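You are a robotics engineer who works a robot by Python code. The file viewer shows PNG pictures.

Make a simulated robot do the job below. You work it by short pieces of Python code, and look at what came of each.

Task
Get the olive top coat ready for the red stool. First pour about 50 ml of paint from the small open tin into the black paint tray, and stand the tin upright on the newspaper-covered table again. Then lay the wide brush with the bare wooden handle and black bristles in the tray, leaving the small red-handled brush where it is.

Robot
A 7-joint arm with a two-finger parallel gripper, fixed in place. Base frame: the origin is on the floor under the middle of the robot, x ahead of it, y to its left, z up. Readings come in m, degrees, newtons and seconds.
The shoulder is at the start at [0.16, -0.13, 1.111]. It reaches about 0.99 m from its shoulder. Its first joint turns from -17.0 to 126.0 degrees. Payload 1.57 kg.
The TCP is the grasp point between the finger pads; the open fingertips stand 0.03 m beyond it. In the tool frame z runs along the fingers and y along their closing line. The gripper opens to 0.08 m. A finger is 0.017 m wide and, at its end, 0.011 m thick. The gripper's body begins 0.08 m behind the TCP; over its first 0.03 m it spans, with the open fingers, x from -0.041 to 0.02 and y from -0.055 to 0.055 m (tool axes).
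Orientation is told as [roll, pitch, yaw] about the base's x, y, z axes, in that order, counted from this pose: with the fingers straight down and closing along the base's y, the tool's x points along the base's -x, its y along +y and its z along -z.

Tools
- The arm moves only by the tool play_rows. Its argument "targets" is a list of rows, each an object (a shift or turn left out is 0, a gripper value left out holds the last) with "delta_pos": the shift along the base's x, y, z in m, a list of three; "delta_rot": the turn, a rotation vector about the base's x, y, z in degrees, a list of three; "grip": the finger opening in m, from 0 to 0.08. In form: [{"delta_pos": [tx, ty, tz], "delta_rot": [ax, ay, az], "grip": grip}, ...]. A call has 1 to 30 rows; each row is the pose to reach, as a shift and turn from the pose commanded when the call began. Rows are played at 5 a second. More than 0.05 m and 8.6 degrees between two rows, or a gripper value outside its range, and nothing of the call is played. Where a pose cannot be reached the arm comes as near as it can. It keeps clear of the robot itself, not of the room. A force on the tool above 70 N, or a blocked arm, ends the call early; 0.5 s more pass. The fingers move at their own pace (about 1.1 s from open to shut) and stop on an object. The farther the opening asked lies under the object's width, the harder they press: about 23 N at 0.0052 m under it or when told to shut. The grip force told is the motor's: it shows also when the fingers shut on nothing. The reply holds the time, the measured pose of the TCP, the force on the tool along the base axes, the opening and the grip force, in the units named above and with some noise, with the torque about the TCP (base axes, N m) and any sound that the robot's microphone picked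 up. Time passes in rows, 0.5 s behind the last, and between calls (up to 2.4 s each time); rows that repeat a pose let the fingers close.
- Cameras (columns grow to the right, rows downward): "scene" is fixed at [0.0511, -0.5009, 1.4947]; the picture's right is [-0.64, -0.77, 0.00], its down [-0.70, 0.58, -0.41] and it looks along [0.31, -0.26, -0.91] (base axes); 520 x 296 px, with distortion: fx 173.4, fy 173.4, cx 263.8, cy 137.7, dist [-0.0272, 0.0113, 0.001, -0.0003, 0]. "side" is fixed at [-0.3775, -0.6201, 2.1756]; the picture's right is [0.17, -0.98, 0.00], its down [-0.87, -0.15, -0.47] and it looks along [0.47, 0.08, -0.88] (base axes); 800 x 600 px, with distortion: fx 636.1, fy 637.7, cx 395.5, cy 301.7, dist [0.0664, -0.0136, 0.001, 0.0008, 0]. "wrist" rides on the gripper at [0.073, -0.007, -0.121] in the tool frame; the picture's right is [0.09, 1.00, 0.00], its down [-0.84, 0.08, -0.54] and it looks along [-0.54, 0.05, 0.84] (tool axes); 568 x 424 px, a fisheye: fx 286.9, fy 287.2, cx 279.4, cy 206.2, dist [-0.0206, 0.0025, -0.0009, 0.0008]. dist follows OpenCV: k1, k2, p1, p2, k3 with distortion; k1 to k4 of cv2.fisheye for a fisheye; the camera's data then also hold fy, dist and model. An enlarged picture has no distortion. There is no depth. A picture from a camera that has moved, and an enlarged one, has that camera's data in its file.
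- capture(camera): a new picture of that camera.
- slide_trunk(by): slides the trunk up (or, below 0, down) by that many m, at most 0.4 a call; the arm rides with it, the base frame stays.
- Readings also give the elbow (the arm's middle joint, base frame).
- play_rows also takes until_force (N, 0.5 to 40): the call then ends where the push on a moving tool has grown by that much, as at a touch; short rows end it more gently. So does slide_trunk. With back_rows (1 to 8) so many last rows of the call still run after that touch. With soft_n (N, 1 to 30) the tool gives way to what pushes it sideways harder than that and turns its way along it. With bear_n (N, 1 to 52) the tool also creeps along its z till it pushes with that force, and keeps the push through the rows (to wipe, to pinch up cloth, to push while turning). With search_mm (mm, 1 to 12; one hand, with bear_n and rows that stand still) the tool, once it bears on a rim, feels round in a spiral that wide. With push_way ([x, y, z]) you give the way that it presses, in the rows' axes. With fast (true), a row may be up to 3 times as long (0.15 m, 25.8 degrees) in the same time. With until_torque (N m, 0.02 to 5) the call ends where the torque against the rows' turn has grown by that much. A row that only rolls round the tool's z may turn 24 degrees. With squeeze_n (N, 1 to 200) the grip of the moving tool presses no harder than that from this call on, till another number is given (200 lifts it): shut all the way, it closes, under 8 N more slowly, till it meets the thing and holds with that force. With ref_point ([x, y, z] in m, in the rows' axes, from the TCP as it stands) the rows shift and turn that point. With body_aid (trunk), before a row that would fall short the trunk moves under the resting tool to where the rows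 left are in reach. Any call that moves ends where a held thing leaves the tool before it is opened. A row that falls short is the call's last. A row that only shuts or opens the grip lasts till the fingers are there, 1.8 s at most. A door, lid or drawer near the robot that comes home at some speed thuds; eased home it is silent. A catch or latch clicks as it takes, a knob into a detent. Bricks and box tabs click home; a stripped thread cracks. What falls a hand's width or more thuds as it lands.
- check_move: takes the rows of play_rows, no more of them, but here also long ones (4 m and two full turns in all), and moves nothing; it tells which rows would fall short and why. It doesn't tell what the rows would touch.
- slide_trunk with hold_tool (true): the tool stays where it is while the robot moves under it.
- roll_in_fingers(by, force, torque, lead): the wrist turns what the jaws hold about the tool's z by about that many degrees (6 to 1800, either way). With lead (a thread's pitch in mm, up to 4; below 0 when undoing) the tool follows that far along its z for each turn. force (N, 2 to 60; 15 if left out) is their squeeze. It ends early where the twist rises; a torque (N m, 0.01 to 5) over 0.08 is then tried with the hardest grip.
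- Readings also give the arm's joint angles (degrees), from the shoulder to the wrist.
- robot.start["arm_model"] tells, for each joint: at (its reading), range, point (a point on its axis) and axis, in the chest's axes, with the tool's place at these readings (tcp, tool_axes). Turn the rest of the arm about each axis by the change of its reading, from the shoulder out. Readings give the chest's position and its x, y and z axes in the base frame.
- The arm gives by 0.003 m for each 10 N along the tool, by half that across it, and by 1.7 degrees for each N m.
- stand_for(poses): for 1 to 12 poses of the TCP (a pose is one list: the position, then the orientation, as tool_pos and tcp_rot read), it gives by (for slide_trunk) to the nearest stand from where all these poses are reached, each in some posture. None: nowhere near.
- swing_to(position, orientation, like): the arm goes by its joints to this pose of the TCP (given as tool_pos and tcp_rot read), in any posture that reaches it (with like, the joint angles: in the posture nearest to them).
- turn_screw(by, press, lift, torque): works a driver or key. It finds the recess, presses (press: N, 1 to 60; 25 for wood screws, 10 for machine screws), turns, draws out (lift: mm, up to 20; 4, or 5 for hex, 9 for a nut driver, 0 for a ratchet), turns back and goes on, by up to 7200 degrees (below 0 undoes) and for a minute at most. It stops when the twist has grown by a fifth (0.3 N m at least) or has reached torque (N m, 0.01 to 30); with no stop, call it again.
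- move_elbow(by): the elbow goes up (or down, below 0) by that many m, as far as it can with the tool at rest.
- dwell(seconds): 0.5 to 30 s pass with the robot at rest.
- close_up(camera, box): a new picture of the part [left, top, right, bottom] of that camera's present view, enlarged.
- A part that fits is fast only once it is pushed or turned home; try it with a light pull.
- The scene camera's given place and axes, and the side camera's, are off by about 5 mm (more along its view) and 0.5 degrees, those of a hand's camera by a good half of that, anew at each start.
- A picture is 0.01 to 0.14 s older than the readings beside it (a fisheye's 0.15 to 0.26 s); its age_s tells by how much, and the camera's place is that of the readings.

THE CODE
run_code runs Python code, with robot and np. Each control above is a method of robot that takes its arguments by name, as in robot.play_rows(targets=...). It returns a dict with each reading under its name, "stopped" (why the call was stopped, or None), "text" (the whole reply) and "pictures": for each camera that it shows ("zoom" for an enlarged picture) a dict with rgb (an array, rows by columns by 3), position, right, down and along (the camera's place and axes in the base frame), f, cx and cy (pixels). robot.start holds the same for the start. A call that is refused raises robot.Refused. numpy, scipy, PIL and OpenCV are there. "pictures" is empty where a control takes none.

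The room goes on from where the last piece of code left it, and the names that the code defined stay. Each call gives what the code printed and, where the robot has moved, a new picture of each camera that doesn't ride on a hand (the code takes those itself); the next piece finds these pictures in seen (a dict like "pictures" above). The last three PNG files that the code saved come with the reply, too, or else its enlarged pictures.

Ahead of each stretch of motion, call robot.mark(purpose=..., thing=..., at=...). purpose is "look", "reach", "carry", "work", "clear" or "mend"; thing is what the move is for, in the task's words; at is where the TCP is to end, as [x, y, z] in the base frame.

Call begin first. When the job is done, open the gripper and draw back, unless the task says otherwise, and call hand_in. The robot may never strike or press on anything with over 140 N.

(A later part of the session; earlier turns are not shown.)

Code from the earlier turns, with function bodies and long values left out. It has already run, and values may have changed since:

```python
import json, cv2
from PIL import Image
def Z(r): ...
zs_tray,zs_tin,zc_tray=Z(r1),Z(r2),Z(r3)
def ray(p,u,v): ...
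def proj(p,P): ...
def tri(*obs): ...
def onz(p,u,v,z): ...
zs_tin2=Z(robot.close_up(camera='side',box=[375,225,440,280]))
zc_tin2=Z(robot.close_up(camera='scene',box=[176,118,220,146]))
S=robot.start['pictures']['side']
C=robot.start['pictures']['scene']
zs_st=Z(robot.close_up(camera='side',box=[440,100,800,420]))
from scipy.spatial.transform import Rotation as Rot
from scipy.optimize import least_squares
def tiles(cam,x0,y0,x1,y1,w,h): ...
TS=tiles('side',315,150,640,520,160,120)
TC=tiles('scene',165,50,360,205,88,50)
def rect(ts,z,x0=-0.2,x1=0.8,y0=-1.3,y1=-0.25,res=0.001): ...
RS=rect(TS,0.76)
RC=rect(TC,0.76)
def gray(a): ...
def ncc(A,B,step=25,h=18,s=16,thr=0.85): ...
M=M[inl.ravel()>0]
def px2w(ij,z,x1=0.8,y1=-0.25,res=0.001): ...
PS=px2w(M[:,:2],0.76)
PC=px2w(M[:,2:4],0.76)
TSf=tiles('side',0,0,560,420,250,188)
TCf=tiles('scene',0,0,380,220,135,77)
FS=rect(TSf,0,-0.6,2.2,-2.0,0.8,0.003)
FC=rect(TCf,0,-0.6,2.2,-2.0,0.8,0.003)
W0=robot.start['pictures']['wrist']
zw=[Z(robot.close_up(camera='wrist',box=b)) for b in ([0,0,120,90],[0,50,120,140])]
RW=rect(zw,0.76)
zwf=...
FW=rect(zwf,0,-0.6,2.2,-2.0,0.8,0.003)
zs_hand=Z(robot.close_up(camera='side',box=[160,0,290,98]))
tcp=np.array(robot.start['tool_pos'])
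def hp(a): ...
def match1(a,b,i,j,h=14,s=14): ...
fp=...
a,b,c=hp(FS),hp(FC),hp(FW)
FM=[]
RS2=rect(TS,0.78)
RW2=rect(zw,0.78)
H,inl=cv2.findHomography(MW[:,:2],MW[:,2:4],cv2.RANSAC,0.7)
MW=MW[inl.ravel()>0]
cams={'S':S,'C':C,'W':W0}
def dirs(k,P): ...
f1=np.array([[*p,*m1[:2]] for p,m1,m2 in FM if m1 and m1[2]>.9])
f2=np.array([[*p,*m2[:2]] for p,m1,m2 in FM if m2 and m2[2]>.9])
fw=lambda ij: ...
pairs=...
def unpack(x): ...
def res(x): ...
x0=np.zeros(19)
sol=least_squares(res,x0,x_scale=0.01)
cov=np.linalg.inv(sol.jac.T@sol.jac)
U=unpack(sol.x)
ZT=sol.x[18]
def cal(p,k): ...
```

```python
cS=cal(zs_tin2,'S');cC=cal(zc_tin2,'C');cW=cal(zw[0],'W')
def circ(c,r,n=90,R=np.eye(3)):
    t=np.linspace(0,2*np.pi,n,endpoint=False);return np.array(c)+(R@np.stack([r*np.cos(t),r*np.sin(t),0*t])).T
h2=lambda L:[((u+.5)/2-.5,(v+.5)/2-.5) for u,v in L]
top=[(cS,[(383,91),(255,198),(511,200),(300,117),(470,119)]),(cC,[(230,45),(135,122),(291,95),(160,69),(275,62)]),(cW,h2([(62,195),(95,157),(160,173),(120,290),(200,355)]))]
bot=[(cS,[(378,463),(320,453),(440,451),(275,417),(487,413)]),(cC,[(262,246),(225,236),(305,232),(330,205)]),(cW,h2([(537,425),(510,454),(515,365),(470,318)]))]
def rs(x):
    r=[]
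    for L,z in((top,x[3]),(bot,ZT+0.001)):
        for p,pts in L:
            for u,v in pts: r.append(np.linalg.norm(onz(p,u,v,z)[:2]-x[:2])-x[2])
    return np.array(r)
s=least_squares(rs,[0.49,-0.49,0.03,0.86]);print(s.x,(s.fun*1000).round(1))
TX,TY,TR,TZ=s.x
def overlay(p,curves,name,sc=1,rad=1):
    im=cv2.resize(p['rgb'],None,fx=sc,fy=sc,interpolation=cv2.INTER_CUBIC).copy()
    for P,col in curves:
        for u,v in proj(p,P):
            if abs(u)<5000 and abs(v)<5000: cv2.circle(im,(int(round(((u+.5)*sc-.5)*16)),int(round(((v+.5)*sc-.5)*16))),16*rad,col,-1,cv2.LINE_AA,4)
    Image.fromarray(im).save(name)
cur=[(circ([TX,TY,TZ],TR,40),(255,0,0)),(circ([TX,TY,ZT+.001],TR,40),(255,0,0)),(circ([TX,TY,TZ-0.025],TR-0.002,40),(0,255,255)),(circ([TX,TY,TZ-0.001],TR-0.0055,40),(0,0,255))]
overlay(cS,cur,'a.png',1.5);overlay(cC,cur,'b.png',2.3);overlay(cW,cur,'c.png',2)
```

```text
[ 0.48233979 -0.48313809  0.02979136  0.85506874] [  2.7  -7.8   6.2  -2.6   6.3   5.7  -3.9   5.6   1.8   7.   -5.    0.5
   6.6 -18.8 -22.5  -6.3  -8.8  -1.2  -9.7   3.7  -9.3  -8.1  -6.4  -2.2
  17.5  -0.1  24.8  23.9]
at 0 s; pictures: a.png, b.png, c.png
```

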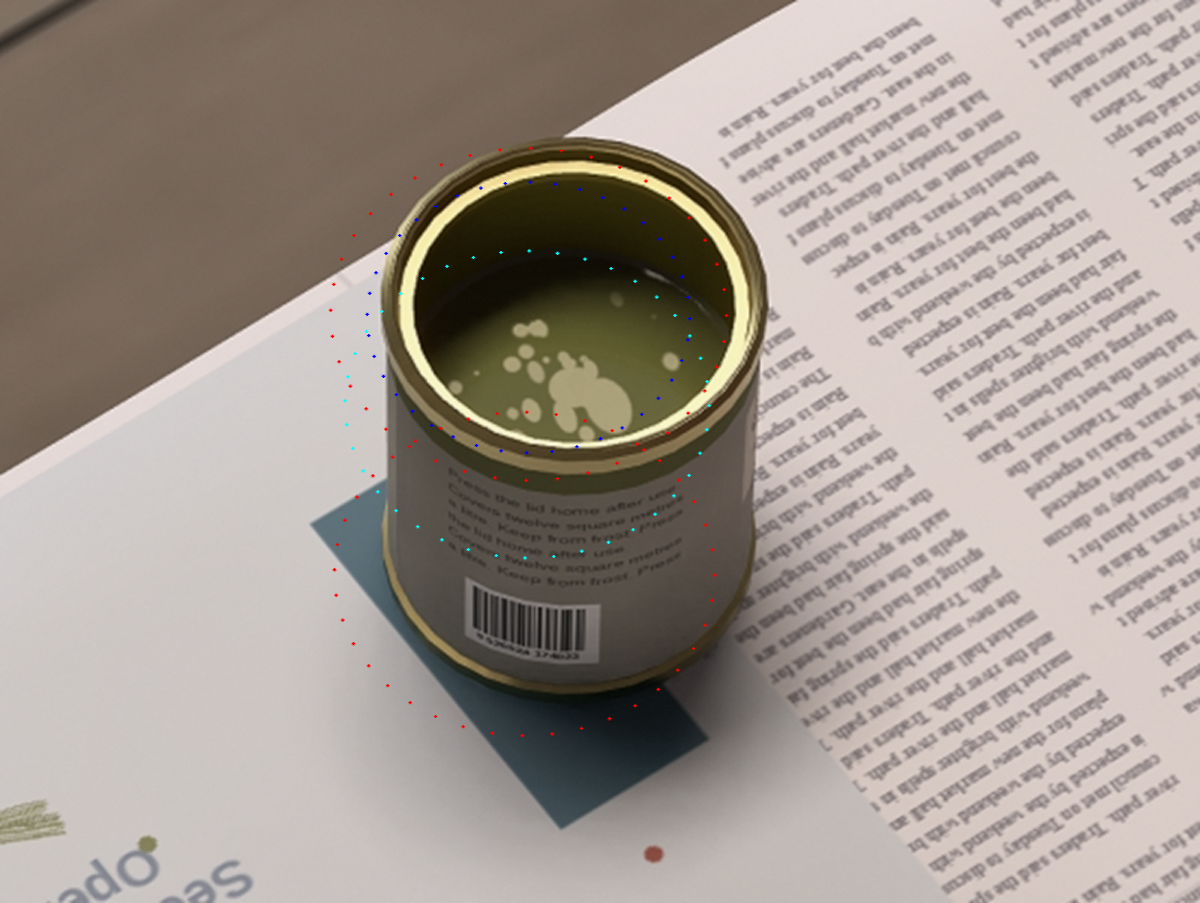

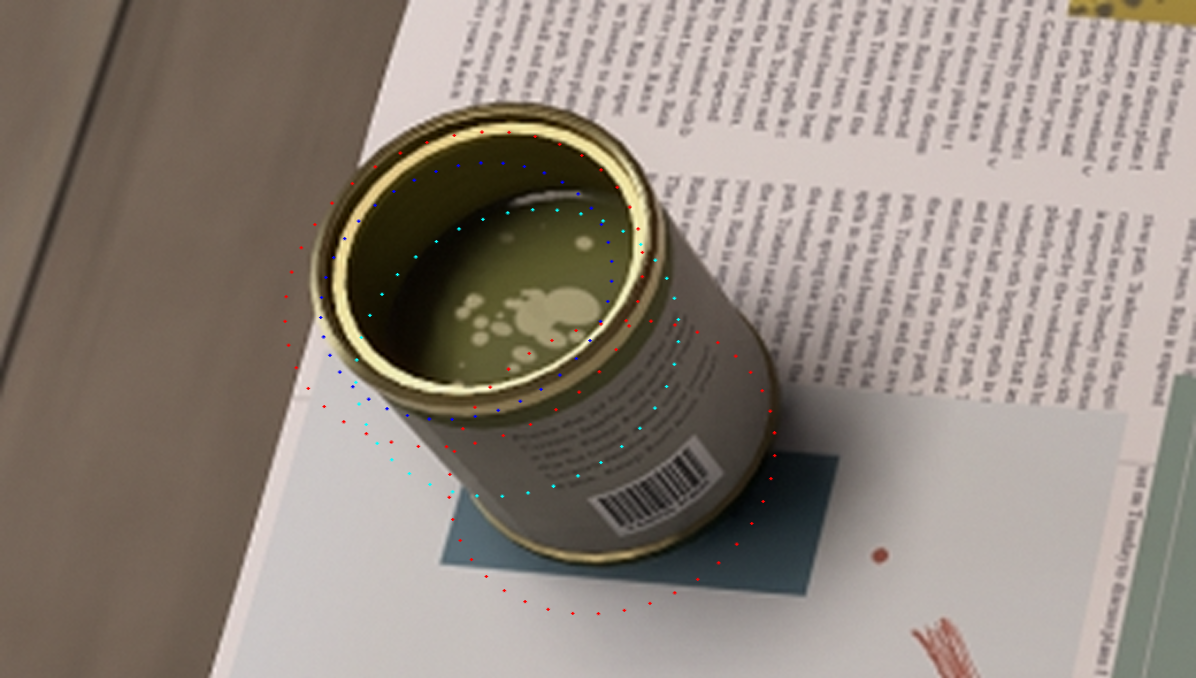

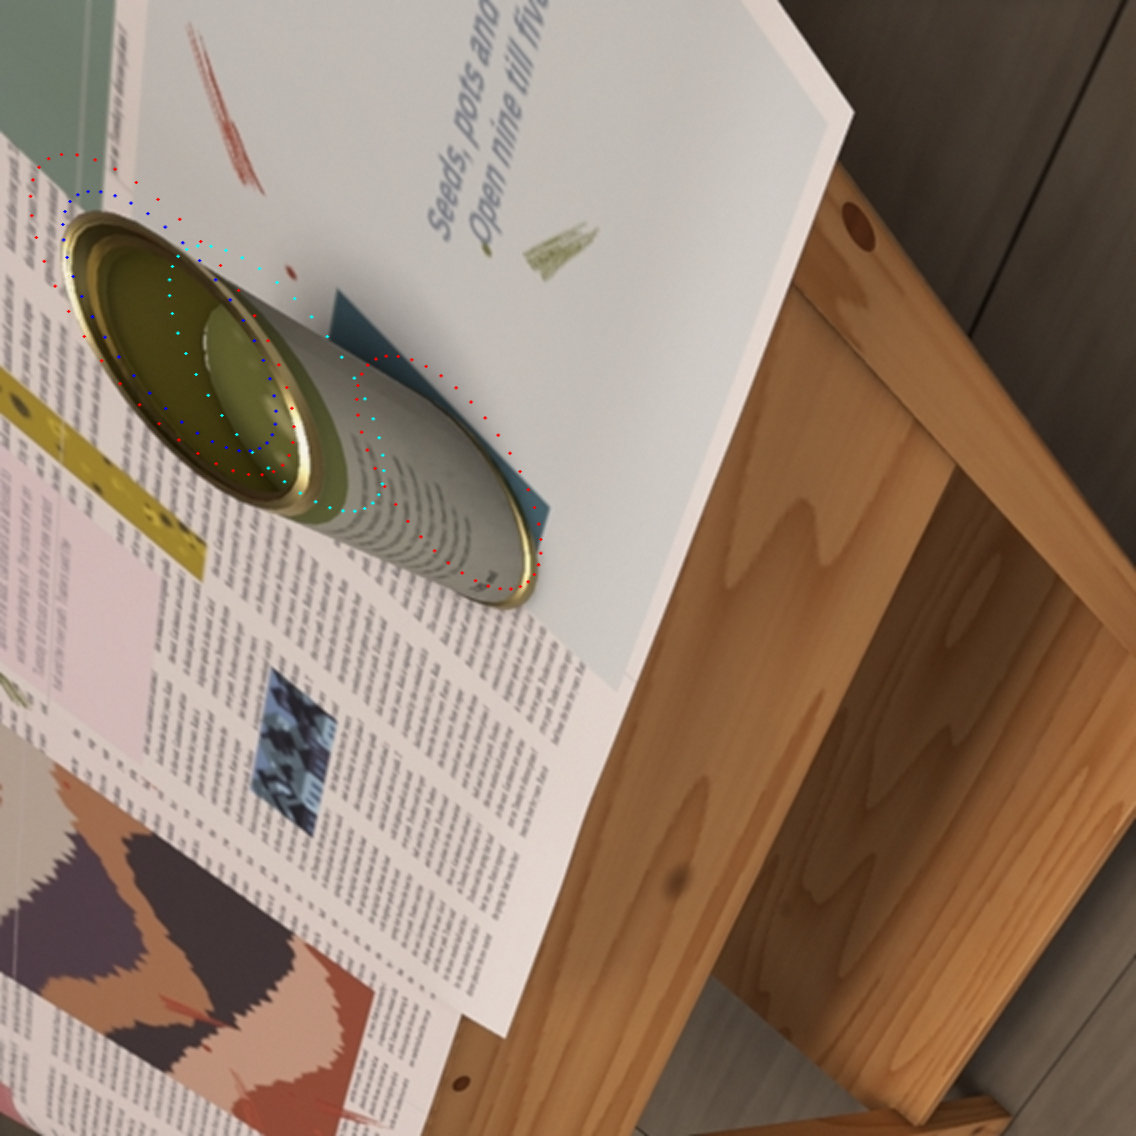

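```python
h2=lambda L:[((u+.5)/2-.5,(v+.5)*568/848-.5) for u,v in L]
top[2]=(cW,h2([(62,195),(95,157),(160,173),(120,290),(200,355)]))
bot[2]=(cW,h2([(537,425),(510,454),(515,365),(470,318)]))
s=least_squares(rs,[0.49,-0.49,0.03,0.86]);print(s.x,(s.fun*1000).round(1))
TX,TY,TR,TZ=s.x
cur=[(circ([TX,TY,TZ],TR,40),(255,0,0)),(circ([TX,TY,ZT+.001],TR,40),(255,0,0)),(circ([TX,TY,TZ-0.028],TR-0.0015,40),(0,255,255)),(circ([TX,TY,TZ-0.001],TR-0.005,40),(0,0,255))]
overlay(cS,cur,'a.png',1.5);overlay(cC,cur,'b.png',2.3);overlay(cW,cur,'c.png',3)
Image.open('c.png').crop((50,250,900,950)).save('c.png')
```

```text
[ 0.48922585 -0.48904924  0.0296908   0.84916249] [ 0.3 -0.8 -0.5 -0.2  0.3 -0.3 -0.3  1.5 -0.1  1.1  0.8  0.3  0.5 -0.4
 -0.4 -1.3 -0.5 -0.9 -0.6 -0.5 -0.1 -0.6 -0.  -0.3  0.4 -0.3  1.3  1.6]
at 0 s; pictures: a.png, b.png, c.png
```

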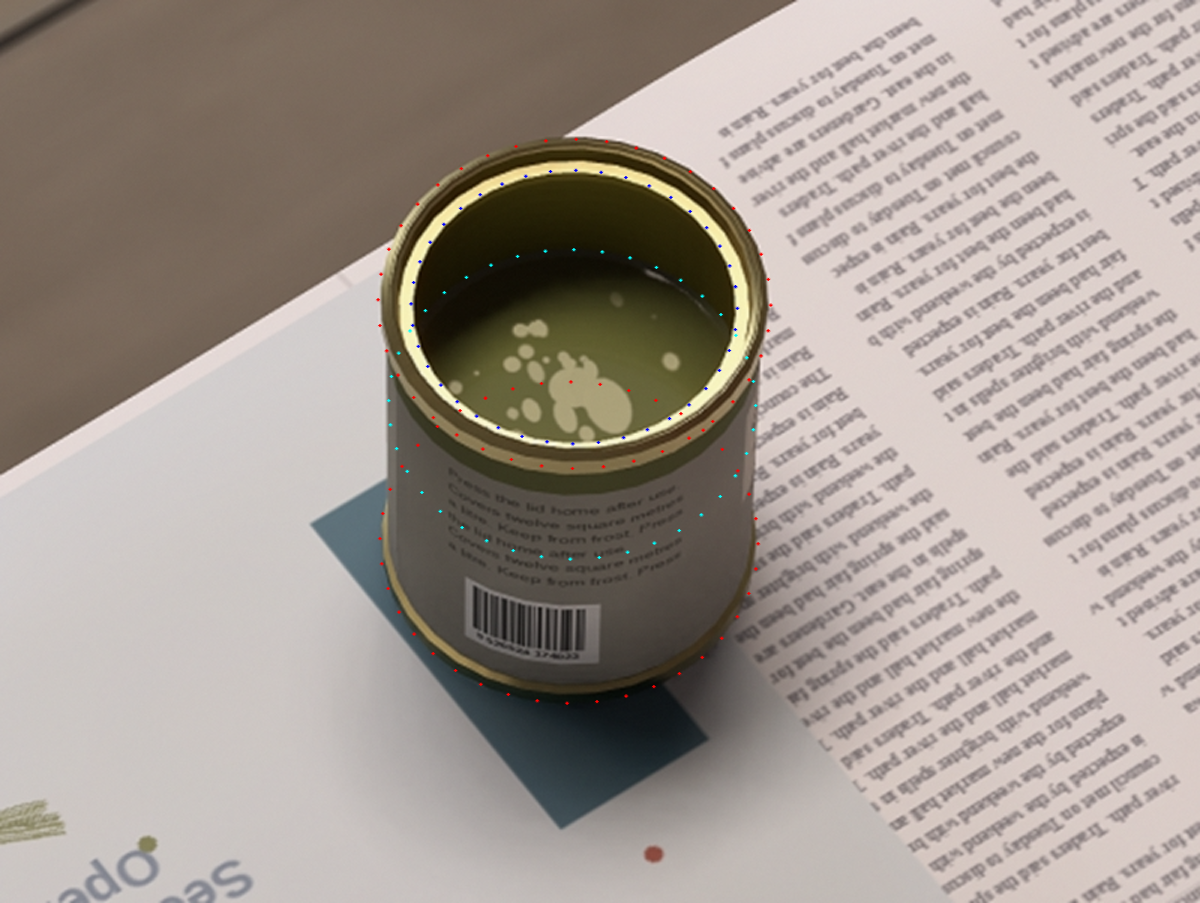

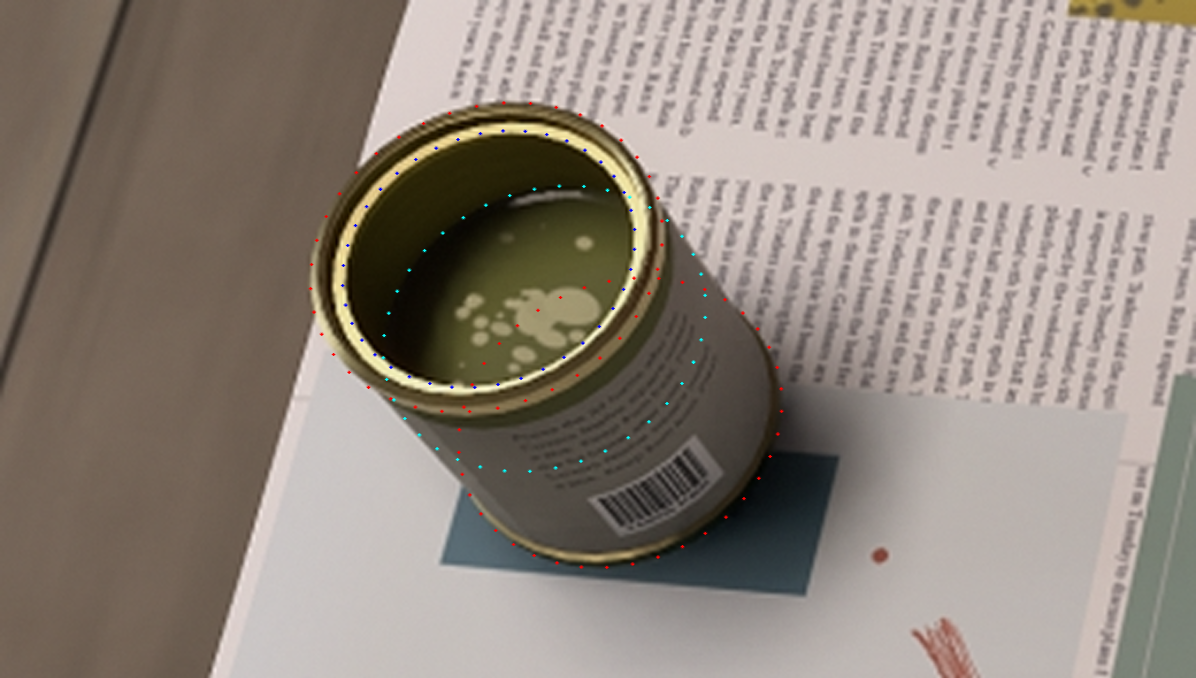

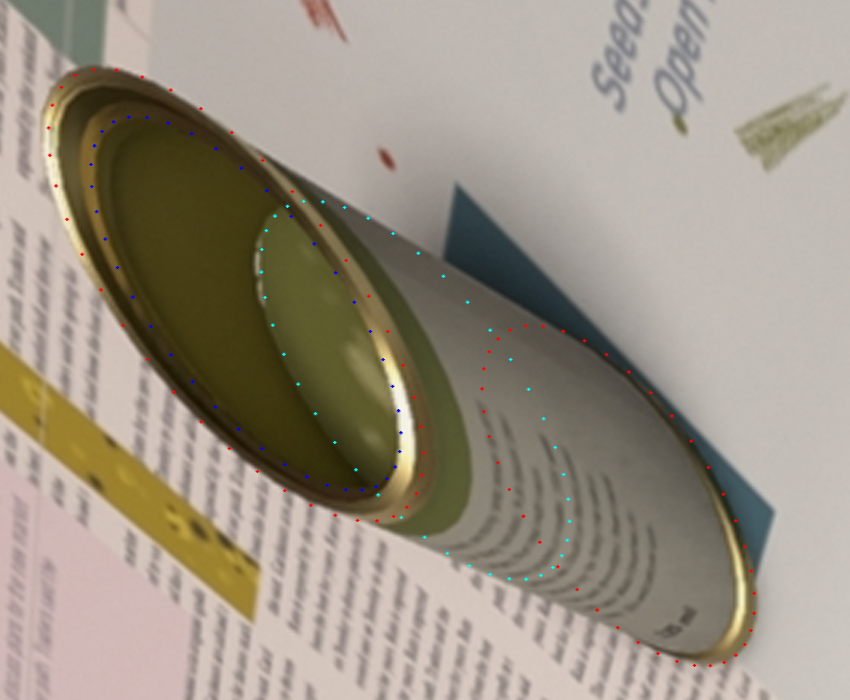

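```python
a,b=cal(zs_tray,'S'),cal(zc_tray,'C');Sc,Cc=cal(S,'S'),cal(C,'C')
for n,p,q in [('red end',(679,398),(357,75)),('red fer',(460,343),(278,122)),('red tip',(348,318),(233,149)),('wide end',(624,230),(267,44)),('wide fer',(388,150),(180,85)),('wide tip',(284,118),(138,106)),('page12',(170,141),(113,154)),('c1',(186,168),(141,153)),('c2',(121,392),(208,258)),('c3',(580,541),(379,151)),('c4',(626,303),(303,62))]:
    print(n,tri((a,*p),(b,*q)))
print('stool top',tri((Sc,498,253),(Cc,267,72)),tri((Sc,699,337),(Cc,396,36)))
st=cal(zs_st,'S')
print([onz(st,u,v,1.21).round(3) for u,v in[(243,290),(614,447),(712,154),(380,32)]])
print('feet',[onz(st,u,v,ZT).round(3) for u,v in[(214,462),(235,469),(441,566),(463,575)]])
TSc=[cal(p,'S') for p in TS];TCc=[cal(p,'C') for p in TC]
def grid(im,x1,y1,res,step=0.02):
    im=im.copy()
    for x in np.arange(np.floor(x1/step)*step,x1-im.shape[0]*res,-step):
        i=int(round((x1-x)/res));cv2.line(im,(0,i),(12,i),(0,255,255),1);cv2.putText(im,'%.2f'%x,(14,i+4),0,0.4,(0,255,255),1)
    for y in np.arange(np.floor(y1/step)*step,y1-im.shape[1]*res,-step):
        j=int(round((y1-y)/res));cv2.line(im,(j,0),(j,12),(0,255,255),1);cv2.putText(im,'%.2f'%y,(j-20,24),0,0.38,(0,255,255),1)
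    return im
Image.fromarray(grid(rect(TSc,0.79,-0.08,0.36,-1.08,-0.62,0.0004),0.36,-0.62,0.0004)).save('a.png')
Image.fromarray(grid(rect(TCc,0.79,-0.08,0.36,-1.08,-0.62,0.0004),0.36,-0.62,0.0004)).save('b.png')
zr=Z(robot.close_up(camera='side',box=[60,200,360,470]));Image.fromarray(zr['rgb']).save('c.png')
```

```text
red end (array([ 0.0606, -0.9814,  0.8455]), [0.0022, 0.0022])
red fer (array([ 0.0807, -0.8645,  0.8245]), [0.0006, 0.0006])
red tip (array([ 0.0929, -0.8038,  0.8014]), [0.0016, 0.0016])
wide end (array([ 0.1743, -0.9604,  0.7939]), [0.0031, 0.0031])
wide fer (array([ 0.204 , -0.8187,  0.7944]), [0.0003, 0.0003])
wide tip (array([ 0.2185, -0.7557,  0.7864]), [0.0015, 0.0015])
page12 (array([ 0.1917, -0.6873,  0.7813]), [0.0003, 0.0003])
c1 (array([ 0.1583, -0.6985,  0.8328]), [0.0032, 0.0032])
c2 (array([ 0.0195, -0.6772,  0.8223]), [0.001, 0.001])
c3 (array([-0.0232, -0.9343,  0.8259]), [0.0027, 0.0027])
c4 (array([ 0.1188, -0.956 ,  0.8249]), [0.0018, 0.0018])
stool top (array([ 0.2659, -0.6905,  1.2048]), [0.0003, 0.0003]) (array([ 0.1578, -1.0346,  1.1988]), [0.0026, 0.0026])
[array([ 0.259, -0.691,  1.21 ]), array([ 0.152, -1.03 ,  1.21 ]), array([ 0.502, -1.142,  1.21 ]), array([ 0.611, -0.804,  1.21 ])]
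feet [array([ 0.277, -0.713,  0.78 ]), array([ 0.272, -0.74 ,  0.78 ]), array([ 0.187, -0.999,  0.78 ]), array([ 0.181, -1.026,  0.78 ])]
at 0 s; pictures: a.png, b.png, c.png
```

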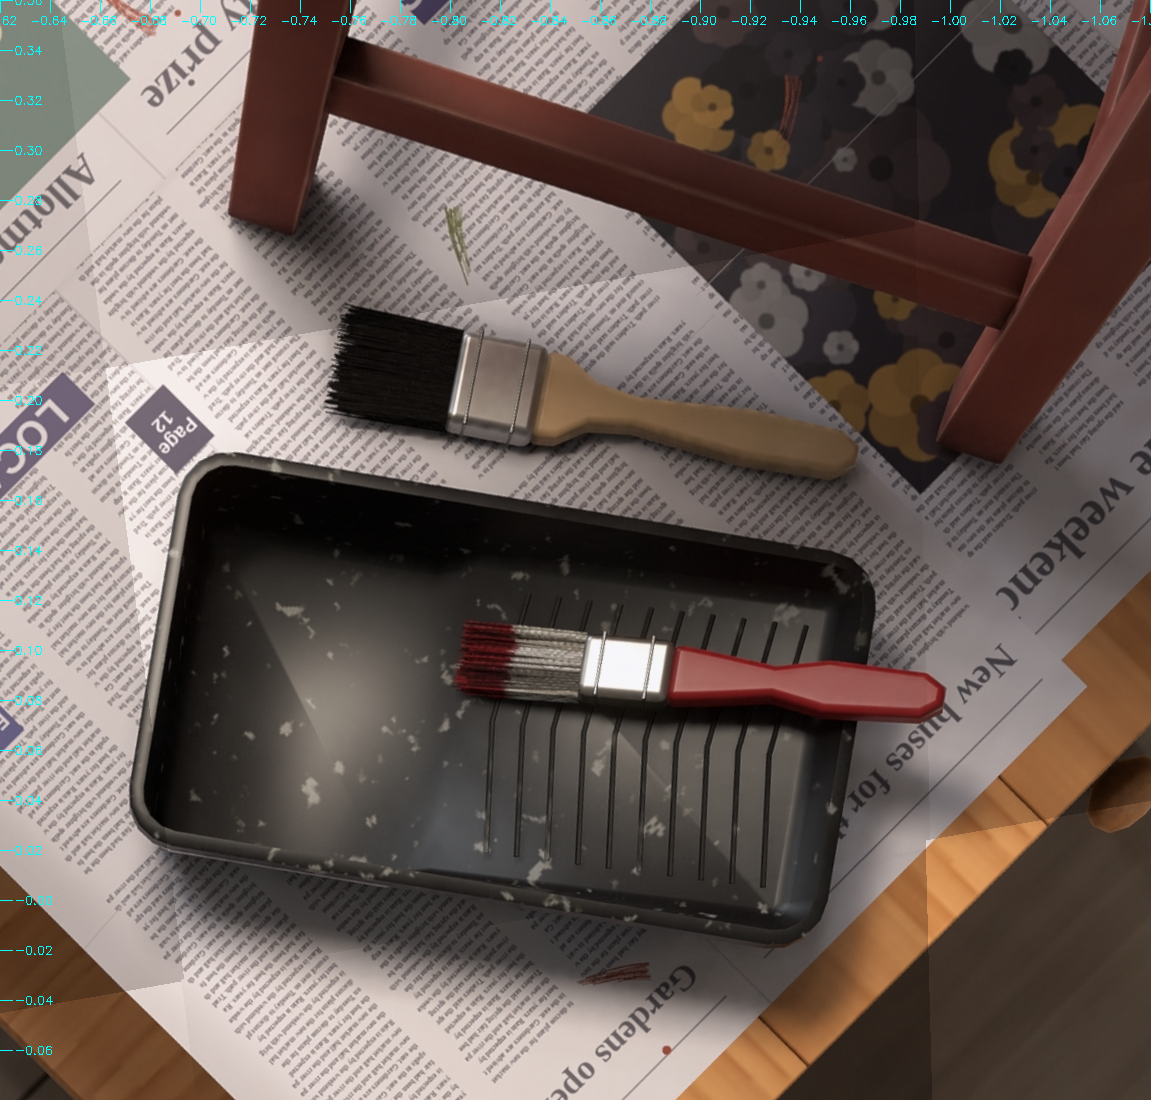

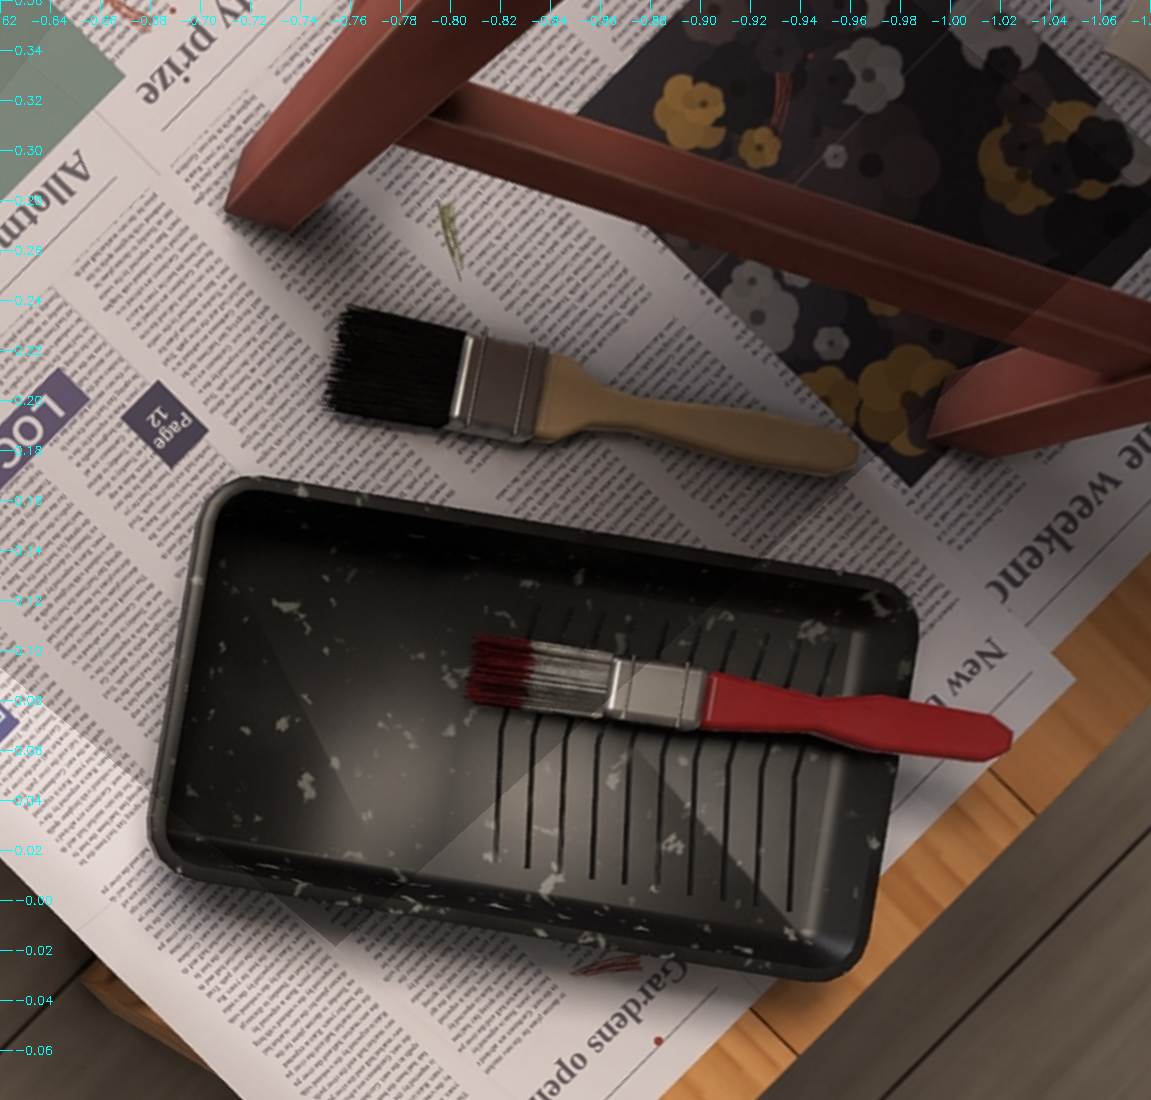

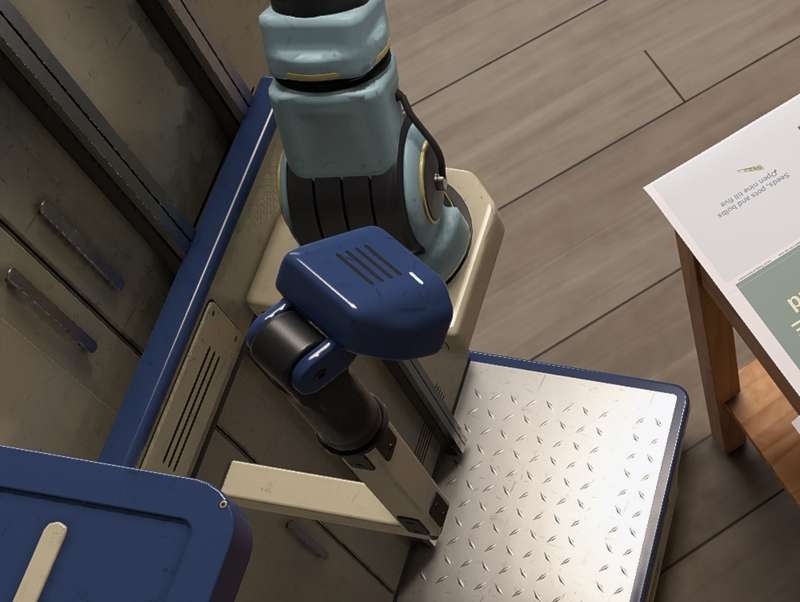

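```python
from scipy.spatial.transform import Slerp
R0=Rot.from_matrix(np.diag([-1.,1,-1]))
def ori(yaw,beta,roll=0): return Rot.from_euler('z',yaw,degrees=True)*Rot.from_euler('x',roll,degrees=True)*Rot.from_euler('y',-beta,degrees=True)*R0
def rdR(r): return Rot.from_euler('xyz',r['tcp_rot'],degrees=True)*R0
cmd={'p':np.array(robot.start['tool_pos'],float),'R':rdR(robot.start)}
def rows(poses,base=None):
    base=base or cmd;out=[]
    for q in poses:
        d={'delta_pos':[float(v) for v in q[0]-base['p']],'delta_rot':[float(v) for v in (q[1]*base['R'].inv()).as_rotvec(degrees=True)]}
        if len(q)>2 and q[2] is not None: d['grip']=float(q[2])
        out.append(d)
    return out
def steps(poses):
    L=[(cmd['p'],cmd['R'])]+list(poses)
    return round(max(np.linalg.norm(b[0]-a[0]) for a,b in zip(L,L[1:])),4),round(max(np.degrees((b[1]*a[1].inv()).magnitude()) for a,b in zip(L,L[1:])),2)
def play(poses,**k):
    r=robot.play_rows(targets=rows(poses),**k);print(r['text'])
    if r['stopped']: cmd['p']=np.array(r['tool_pos'],float);cmd['R']=rdR(r)
    else: cmd['p']=np.array(poses[-1][0],float);cmd['R']=poses[-1][1]
    return r
def ease(n,a=0.25):
    t=np.linspace(0,1,400);v=np.clip(np.minimum(t,1-t)/a,0.03,1);s=np.cumsum(v);s=(s-s[0])/(s[-1]-s[0]);return np.interp(np.arange(1,n+1)/n,t,s)
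def bez(P,s):
    from math import comb
    P=np.array(P,float);n=len(P)-1;t=np.linspace(0,1,500)
    B=sum(comb(n,i)*(t**i*(1-t)**(n-i))[:,None]*P[i] for i in range(n+1))
    L=np.r_[0,np.cumsum(np.linalg.norm(np.diff(B,axis=0),axis=1))];L/=L[-1]
    return np.stack([np.interp(s,L,B[:,k]) for k in range(3)],1)
def slerp(A,B,s): return Slerp([0,1],Rot.concatenate([A,B]))(float(np.clip(s,0,1)))
TIN=np.array([0.4895,-0.489,ZT]);GH=0.037;BETA=50;YG=-50
Pg=TIN+[0,0,GH];Rg=ori(YG,BETA);zg=Rg.apply([0,0,1])
Ppre=Pg-0.10*zg
s=ease(18);app=[(p,slerp(cmd['R'],Rg,t),0.08) for p,t in zip(bez([cmd['p'],[0.56,-0.25,1.05],Ppre-0.06*zg,Ppre],s),s)]
print(steps(app))
LIP=np.array([0.075,-0.735]);YP=-98;TH=0.069;RO=0.029
def pourpose(th,zlow=0.840):
    f=np.array([np.cos(np.radians(YP)),np.sin(np.radians(YP)),0]);t=np.radians(th)
    ax=f*np.sin(t)+np.array([0,0,np.cos(t)]);rad=f*np.cos(t)-np.array([0,0,np.sin(t)])
    lip=np.r_[LIP,zlow+TH*np.cos(t)]
    return lip-RO*rad-(TH-GH)*ax,ori(YP,BETA-th)
test=app[2::3]+[(Pg,Rg),(Pg+[0,0,0.05],Rg),(np.array([0.3,-0.585,0.875]),ori(-73,BETA))]+[pourpose(t) for t in(0,20,40,55,70,78)]
print(robot.check_move(targets=rows(test))['text'])
def vol(th,r=0.027,H=0.067,rl=None,head=0):
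    rl=rl or r;x=np.linspace(-r,r,801);t=np.radians(th)
    h=np.clip(H+(x-rl)*np.tan(t)+head/np.cos(t),0,H);return 1e6*np.sum(h*2*np.sqrt(np.maximum(r*r-x*x,0)))*(x[1]-x[0])
for r,rl,hd in[(.027,None,0),(.028,None,0),(.025,None,0),(.027,.024,0),(.027,None,.002)]:
    v0=1e6*np.pi*r*r*0.0385;print(r,rl,hd,round(v0),[(t,round(v0-vol(t,r,.067,rl,hd))) for t in(45,50,55,60,63,66,68,70,72)])
```

```text
(np.float64(0.0406), np.float64(5.15))
would fall short: row 4, 5, 6, 7, 8, 9, 10, 11, 12 (row 4: joint 4 at its end (1 is at the shoulder); short by 0.062 m and 8.0 degrees; another posture of the arm reaches the last pose; with body_aid the robot looks for a place from which the rows are in reach)
0.027 None 0 88 [(45, -3), (50, 8), (55, 22), (60, 36), (63, 44), (66, 51), (68, 56), (70, 60), (72, 64)]
0.028 None 0 95 [(45, -1), (50, 12), (55, 27), (60, 41), (63, 49), (66, 57), (68, 61), (70, 66), (72, 70)]
0.025 None 0 76 [(45, -7), (50, 3), (55, 14), (60, 26), (63, 33), (66, 40), (68, 45), (70, 49), (72, 52)]
0.027 0.024 0 88 [(45, -10), (50, 0), (55, 13), (60, 27), (63, 34), (66, 42), (68, 47), (70, 51), (72, 55)]
0.027 None 0.002 88 [(45, -10), (50, 1), (55, 15), (60, 29), (63, 37), (66, 44), (68, 49), (70, 54), (72, 58)]
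at 0 s; pictures: scene, side
```

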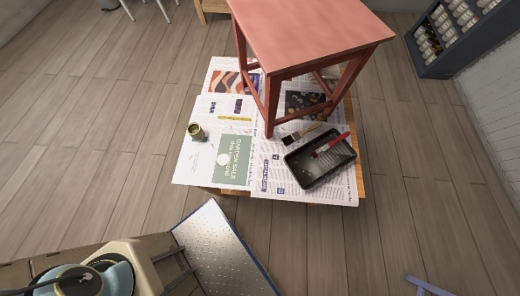

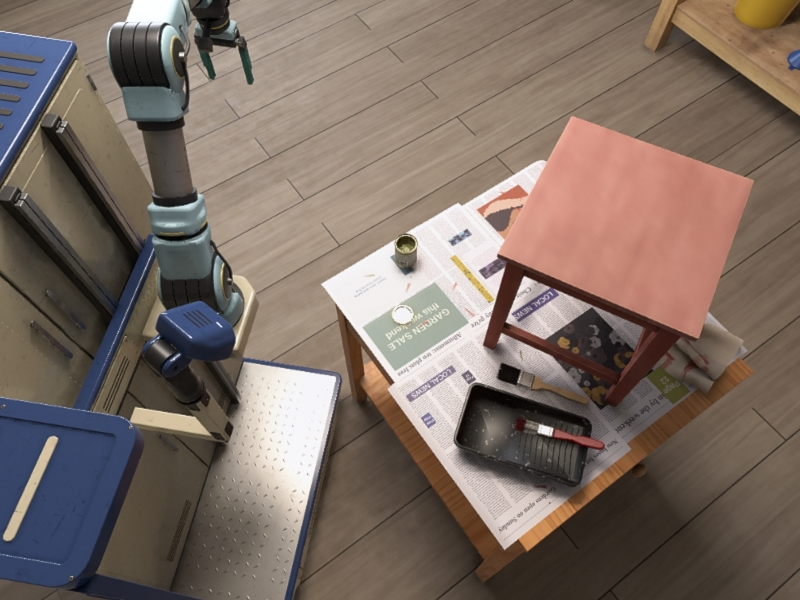

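```python
AM=robot.start['arm_model'];q0=np.array(AM['at']);rng=np.array(AM['range'])
chest=np.array(robot.start['chest position']);CA=np.array(robot.start['chest axes']).T
def fk(q,ch=None):
    ch=chest if ch is None else ch
    Rm=np.eye(3);t=np.zeros(3);pts=[]
    for i in range(7):
        p=np.array(AM['point'][i]);a=np.array(AM['axis'][i]);a/=np.linalg.norm(a)
        pts.append(Rm@p+t)
        Ri=Rot.from_rotvec(a*np.radians(q[i]-q0[i])).as_matrix()
        t=Rm@(p-Ri@p)+t;Rm=Rm@Ri
    return ch+CA@(Rm@np.array(AM['tcp'])+t),Rot.from_matrix(CA@Rm@np.array(AM['tool_axes'])),[ch+CA@p for p in pts]
def ik(p,R,qs,ch=None):
    def f(q):
        P,Q,_=fk(q,ch);return np.r_[(P-p)*1000,(Q*R.inv()).as_rotvec(degrees=True)*3,(q-qs)*0.01,q[2]*0.01]
    s=least_squares(f,np.clip(qs,rng[:,0]+.01,rng[:,1]-.01),bounds=(rng[:,0],rng[:,1]));return s.x,np.linalg.norm(s.fun[:6])
np.set_printoptions(suppress=True,precision=4,linewidth=160)
for YG in(-60,-70,-80):
    Rg=ori(YG,BETA);f=np.array([np.cos(np.radians(YG)),np.sin(np.radians(YG)),0])
    Ppre=Pg-0.05*f+[0,0,0.075]
    q=np.array([40,30,0,135,0,-50,0.]);print('YG',YG)
    path=[(Ppre,Rg),(Pg,Rg),(Pg+[0,0,0.04],Rg),(np.array([0.4,-0.54,0.87]),ori(YG*.75+YP*.25,BETA)),(np.array([0.3,-0.59,0.875]),ori((YG+YP)/2,BETA)),(np.array([0.19,-0.64,0.875]),ori(YG*.25+YP*.75,BETA))]+[pourpose(t) for t in(0,10,20,30,40,55,70)]
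    for p,R in path:
        q,e=ik(p,R,q);print(p.round(3),q.round(0),round(e,2),fk(q)[2][3].round(2))
```

```text
YG -60
[ 0.464 -0.446  0.892] [ 30.  40.  -7. 147.  20. -53.   8.] 6.82 [ 0.4  -0.28  1.4 ]
[ 0.49  -0.489  0.817] [ 36.  54.  -5. 137.  16. -58.   9.] 0.0 [ 0.44 -0.33  1.32]
[ 0.49  -0.489  0.857] [ 37.  46.  -4. 139.  16. -54.   6.] 0.0 [ 0.41 -0.32  1.36]
[ 0.4  -0.54  0.87] [ 48.  44.  -6. 142.  12. -55.   7.] 0.0 [ 0.36 -0.36  1.37]
[ 0.3   -0.59   0.875] [ 62.  43.  -8. 142.   6. -54.   8.] 0.0 [ 0.3  -0.4   1.38]
[ 0.19  -0.64   0.875] [ 77.  44.  -9. 137.  -1. -51.   8.] 0.0 [ 0.22 -0.43  1.37]
[ 0.079 -0.706  0.877] [ 90.  46.  -9. 125.  -4. -41.   9.] 0.0 [ 0.15 -0.44  1.37]
[ 0.08  -0.701  0.881] [ 93.  42.  -6. 122.  -6. -24.   9.] 0.0 [ 0.14 -0.43  1.39]
[ 0.08  -0.697  0.885] [ 96.  40.  -2. 118.  -8.  -8.   9.] 0.0 [ 0.13 -0.42  1.39]
[ 0.081 -0.694  0.887] [ 99.  40.   2. 111.  -7.   8.   7.] 0.0 [ 0.11 -0.41  1.39]
[ 0.081 -0.693  0.887] [100.  42.   3. 104.  -5.  24.   5.] 0.0 [ 0.11 -0.42  1.38]
[ 0.081 -0.693  0.885] [100.  48.   3.  91.  -3.  46.   3.] 0.0 [ 0.1  -0.45  1.35]
[ 0.081 -0.695  0.88 ] [99. 56.  2. 76. -2. 68.  1.] 0.0 [ 0.1  -0.48  1.3 ]
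YG -70
[ 0.472 -0.442  0.892] [ 31.  40.  -0. 145.  37. -54.   4.] 0.0 [ 0.41 -0.28  1.4 ]
[ 0.49  -0.489  0.817] [ 35.  53.  -1. 135.  30. -56.   6.] 0.0 [ 0.44 -0.33  1.32]
[ 0.49  -0.489  0.857] [ 35.  46.  -1. 137.  32. -53.   3.] 0.0 [ 0.42 -0.31  1.36]
[ 0.4  -0.54  0.87] [ 47.  44.  -4. 141.  24. -53.   6.] 0.0 [ 0.37 -0.35  1.37]
[ 0.3   -0.59   0.875] [ 61.  43.  -6. 141.  14. -53.   7.] 0.0 [ 0.3  -0.4   1.38]
[ 0.19  -0.64   0.875] [ 77.  44.  -8. 137.   4. -50.   7.] 0.0 [ 0.22 -0.43  1.38]
[ 0.079 -0.706  0.877] [ 91.  46.  -8. 125.  -4. -41.   8.] 0.0 [ 0.15 -0.44  1.37]
[ 0.08  -0.701  0.881] [ 94.  42.  -5. 122.  -5. -24.   8.] 0.0 [ 0.14 -0.43  1.39]
[ 0.08  -0.697  0.885] [ 96.  40.  -2. 118.  -7.  -8.   7.] 0.0 [ 0.13 -0.42  1.39]
[ 0.081 -0.694  0.887] [ 99.  40.   1. 111.  -6.   8.   6.] 0.0 [ 0.11 -0.41  1.39]
[ 0.081 -0.693  0.887] [100.  42.   3. 104.  -5.  24.   4.] 0.0 [ 0.11 -0.42  1.38]
[ 0.081 -0.693  0.885] [100.  48.   3.  91.  -3.  46.   2.] 0.0 [ 0.11 -0.45  1.35]
[ 0.081 -0.695  0.88 ] [99. 56.  2. 76. -2. 68.  1.] 0.0 [ 0.1  -0.48  1.3 ]
YG -80
[ 0.481 -0.44   0.892] [ 27.  40.   1. 141.  54. -51.   0.] 0.0 [ 0.42 -0.26  1.39]
[ 0.49  -0.489  0.817] [ 32.  53.  -0. 131.  45. -53.   4.] 0.0 [ 0.45 -0.31  1.32]
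[ 0.49  -0.489  0.857] [ 32.  47.  -1. 134.  47. -50.   1.] 0.0 [ 0.43 -0.3   1.36]
[ 0.4  -0.54  0.87] [ 44.  44.  -3. 139.  35. -51.   5.] 0.0 [ 0.38 -0.34  1.37]
[ 0.3   -0.59   0.875] [ 59.  43.  -6. 141.  21. -52.   6.] 0.0 [ 0.31 -0.39  1.38]
[ 0.19  -0.64   0.875] [ 76.  44.  -7. 137.   8. -50.   7.] 0.0 [ 0.23 -0.43  1.38]
[ 0.079 -0.706  0.877] [ 92.  45.  -7. 125.  -4. -41.   7.] 0.0 [ 0.14 -0.44  1.37]
[ 0.08  -0.701  0.881] [ 94.  42.  -5. 122.  -5. -24.   7.] 0.0 [ 0.14 -0.42  1.39]
[ 0.08  -0.697  0.885] [ 97.  40.  -2. 118.  -6.  -8.   7.] 0.0 [ 0.13 -0.42  1.39]
[ 0.081 -0.694  0.887] [ 99.  40.   1. 111.  -6.   8.   5.] 0.0 [ 0.12 -0.41  1.39]
[ 0.081 -0.693  0.887] [100.  42.   3. 104.  -4.  24.   4.] 0.0 [ 0.11 -0.42  1.38]
[ 0.081 -0.693  0.885] [100.  48.   2.  91.  -3.  46.   2.] 0.0 [ 0.11 -0.45  1.35]
[ 0.081 -0.695  0.88 ] [99. 56.  2. 76. -2. 68.  1.] 0.0 [ 0.1  -0.48  1.3 ]
at 0 s; pictures: none, as the robot has not moved
```

```python
YG=-80;Rg=ori(YG,BETA);fg=np.array([np.cos(np.radians(YG)),np.sin(np.radians(YG)),0])
Ppre=Pg-0.06*fg+[0,0,0.07]
qp,e=ik(Ppre,Rg,np.array([27,40,0,140,54,-51,0.]));print(qp,e)
for t in np.linspace(0,1,11):
    P,Q,pts=fk(q0+(qp-q0)*t);print(P.round(3),(P+Q.apply([0.073,-0.007,-0.121])).round(3),pts[5].round(3))
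def eul(R): return [float(v) for v in (R*R0.inv()).as_euler('xyz',degrees=True)]
print(eul(Rg))
```

```text
[ 25.2698  40.8627   0.9795 141.352   54.3189 -51.8839   1.8474] 0.0001706875424661033
[ 0.708 -0.034  1.124] [ 0.635 -0.041  1.245] [ 0.708 -0.034  1.349]
[ 0.725 -0.05   1.08 ] [ 0.642 -0.059  1.194] [ 0.706 -0.068  1.303]
[ 0.737 -0.073  1.04 ] [ 0.644 -0.079  1.146] [ 0.697 -0.102  1.259]
[ 0.744 -0.105  1.003] [ 0.643 -0.1    1.102] [ 0.682 -0.135  1.217]
[ 0.743 -0.146  0.97 ] [ 0.636 -0.125  1.061] [ 0.661 -0.165  1.179]
[ 0.732 -0.194  0.941] [ 0.624 -0.152  1.023] [ 0.634 -0.191  1.144]
[ 0.707 -0.247  0.916] [ 0.606 -0.181  0.99 ] [ 0.602 -0.214  1.112]
[ 0.669 -0.301  0.896] [ 0.579 -0.212  0.96 ] [ 0.567 -0.233  1.085]
[ 0.616 -0.352  0.883] [ 0.543 -0.242  0.936] [ 0.529 -0.247  1.062]
[ 0.552 -0.396  0.88 ] [ 0.499 -0.27   0.919] [ 0.489 -0.256  1.045]
[ 0.479 -0.43   0.887] [ 0.448 -0.294  0.909] [ 0.449 -0.26   1.032]
[0.0, -50.0, -80.0]
at 0 s; pictures: none, as the robot has not moved
```

```python
Ppre=Pg-0.068*fg+[0,0,0.082]
qp,e=ik(Ppre,Rg,qp);print(qp,e)
robot.mark(purpose='reach',thing='small open tin',at=[float(v) for v in Pg])
r=robot.swing_to(position=[float(v) for v in Ppre],orientation=eul(Rg),like=[float(v) for v in qp]);print(r['text'])
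cmd={'p':Ppre.copy(),'R':Rg}
w1=robot.capture(camera='wrist')['pictures']['wrist']
Image.fromarray(w1['rgb']).save('a.png')
def boxof(p,P,m=8):
    uv=proj(p,P);h,w=p['rgb'].shape[:2]
    return [int(max(0,uv[:,0].min()-m)),int(max(0,uv[:,1].min()-m)),int(min(w,uv[:,0].max()+m)),int(min(h,uv[:,1].max()+m))]
zw1=Z(robot.close_up(camera='wrist',box=boxof(w1,np.vstack([c[0] for c in cur]))))
overlay(zw1,cur,'b.png',2)
```

```text
[ 23.9795  38.5793   0.8908 142.5302  56.2197 -51.1624   0.7901] 0.0002202344027225846
time: 3.3
tool_pos: [0.4782, -0.4223, 0.8992]
tcp_rot: [-0.2, -50.0, -79.7]
wrist_force: [0.5, -0.2, 0.1]
moment: [0.02, 0.01, 0.04]
width: 0.08
grip_force: 0.0
joint angles: [23.4, 38.6, 0.3, 142.9, 55.7, -50.9, 1.4]
elbow: [0.4201, -0.241, 1.4039]
trunk travel left (down, up): [-0.686, 0.104]
chest position: [0.1597, 0.0013, 1.1105]
chest axes: [[1.0, 0.0, -0.0005], [0.0, 1.0, 0.0001], [0.0005, -0.0001, 1.0]]
at 3 s; pictures: scene, side, a.png, b.png
```

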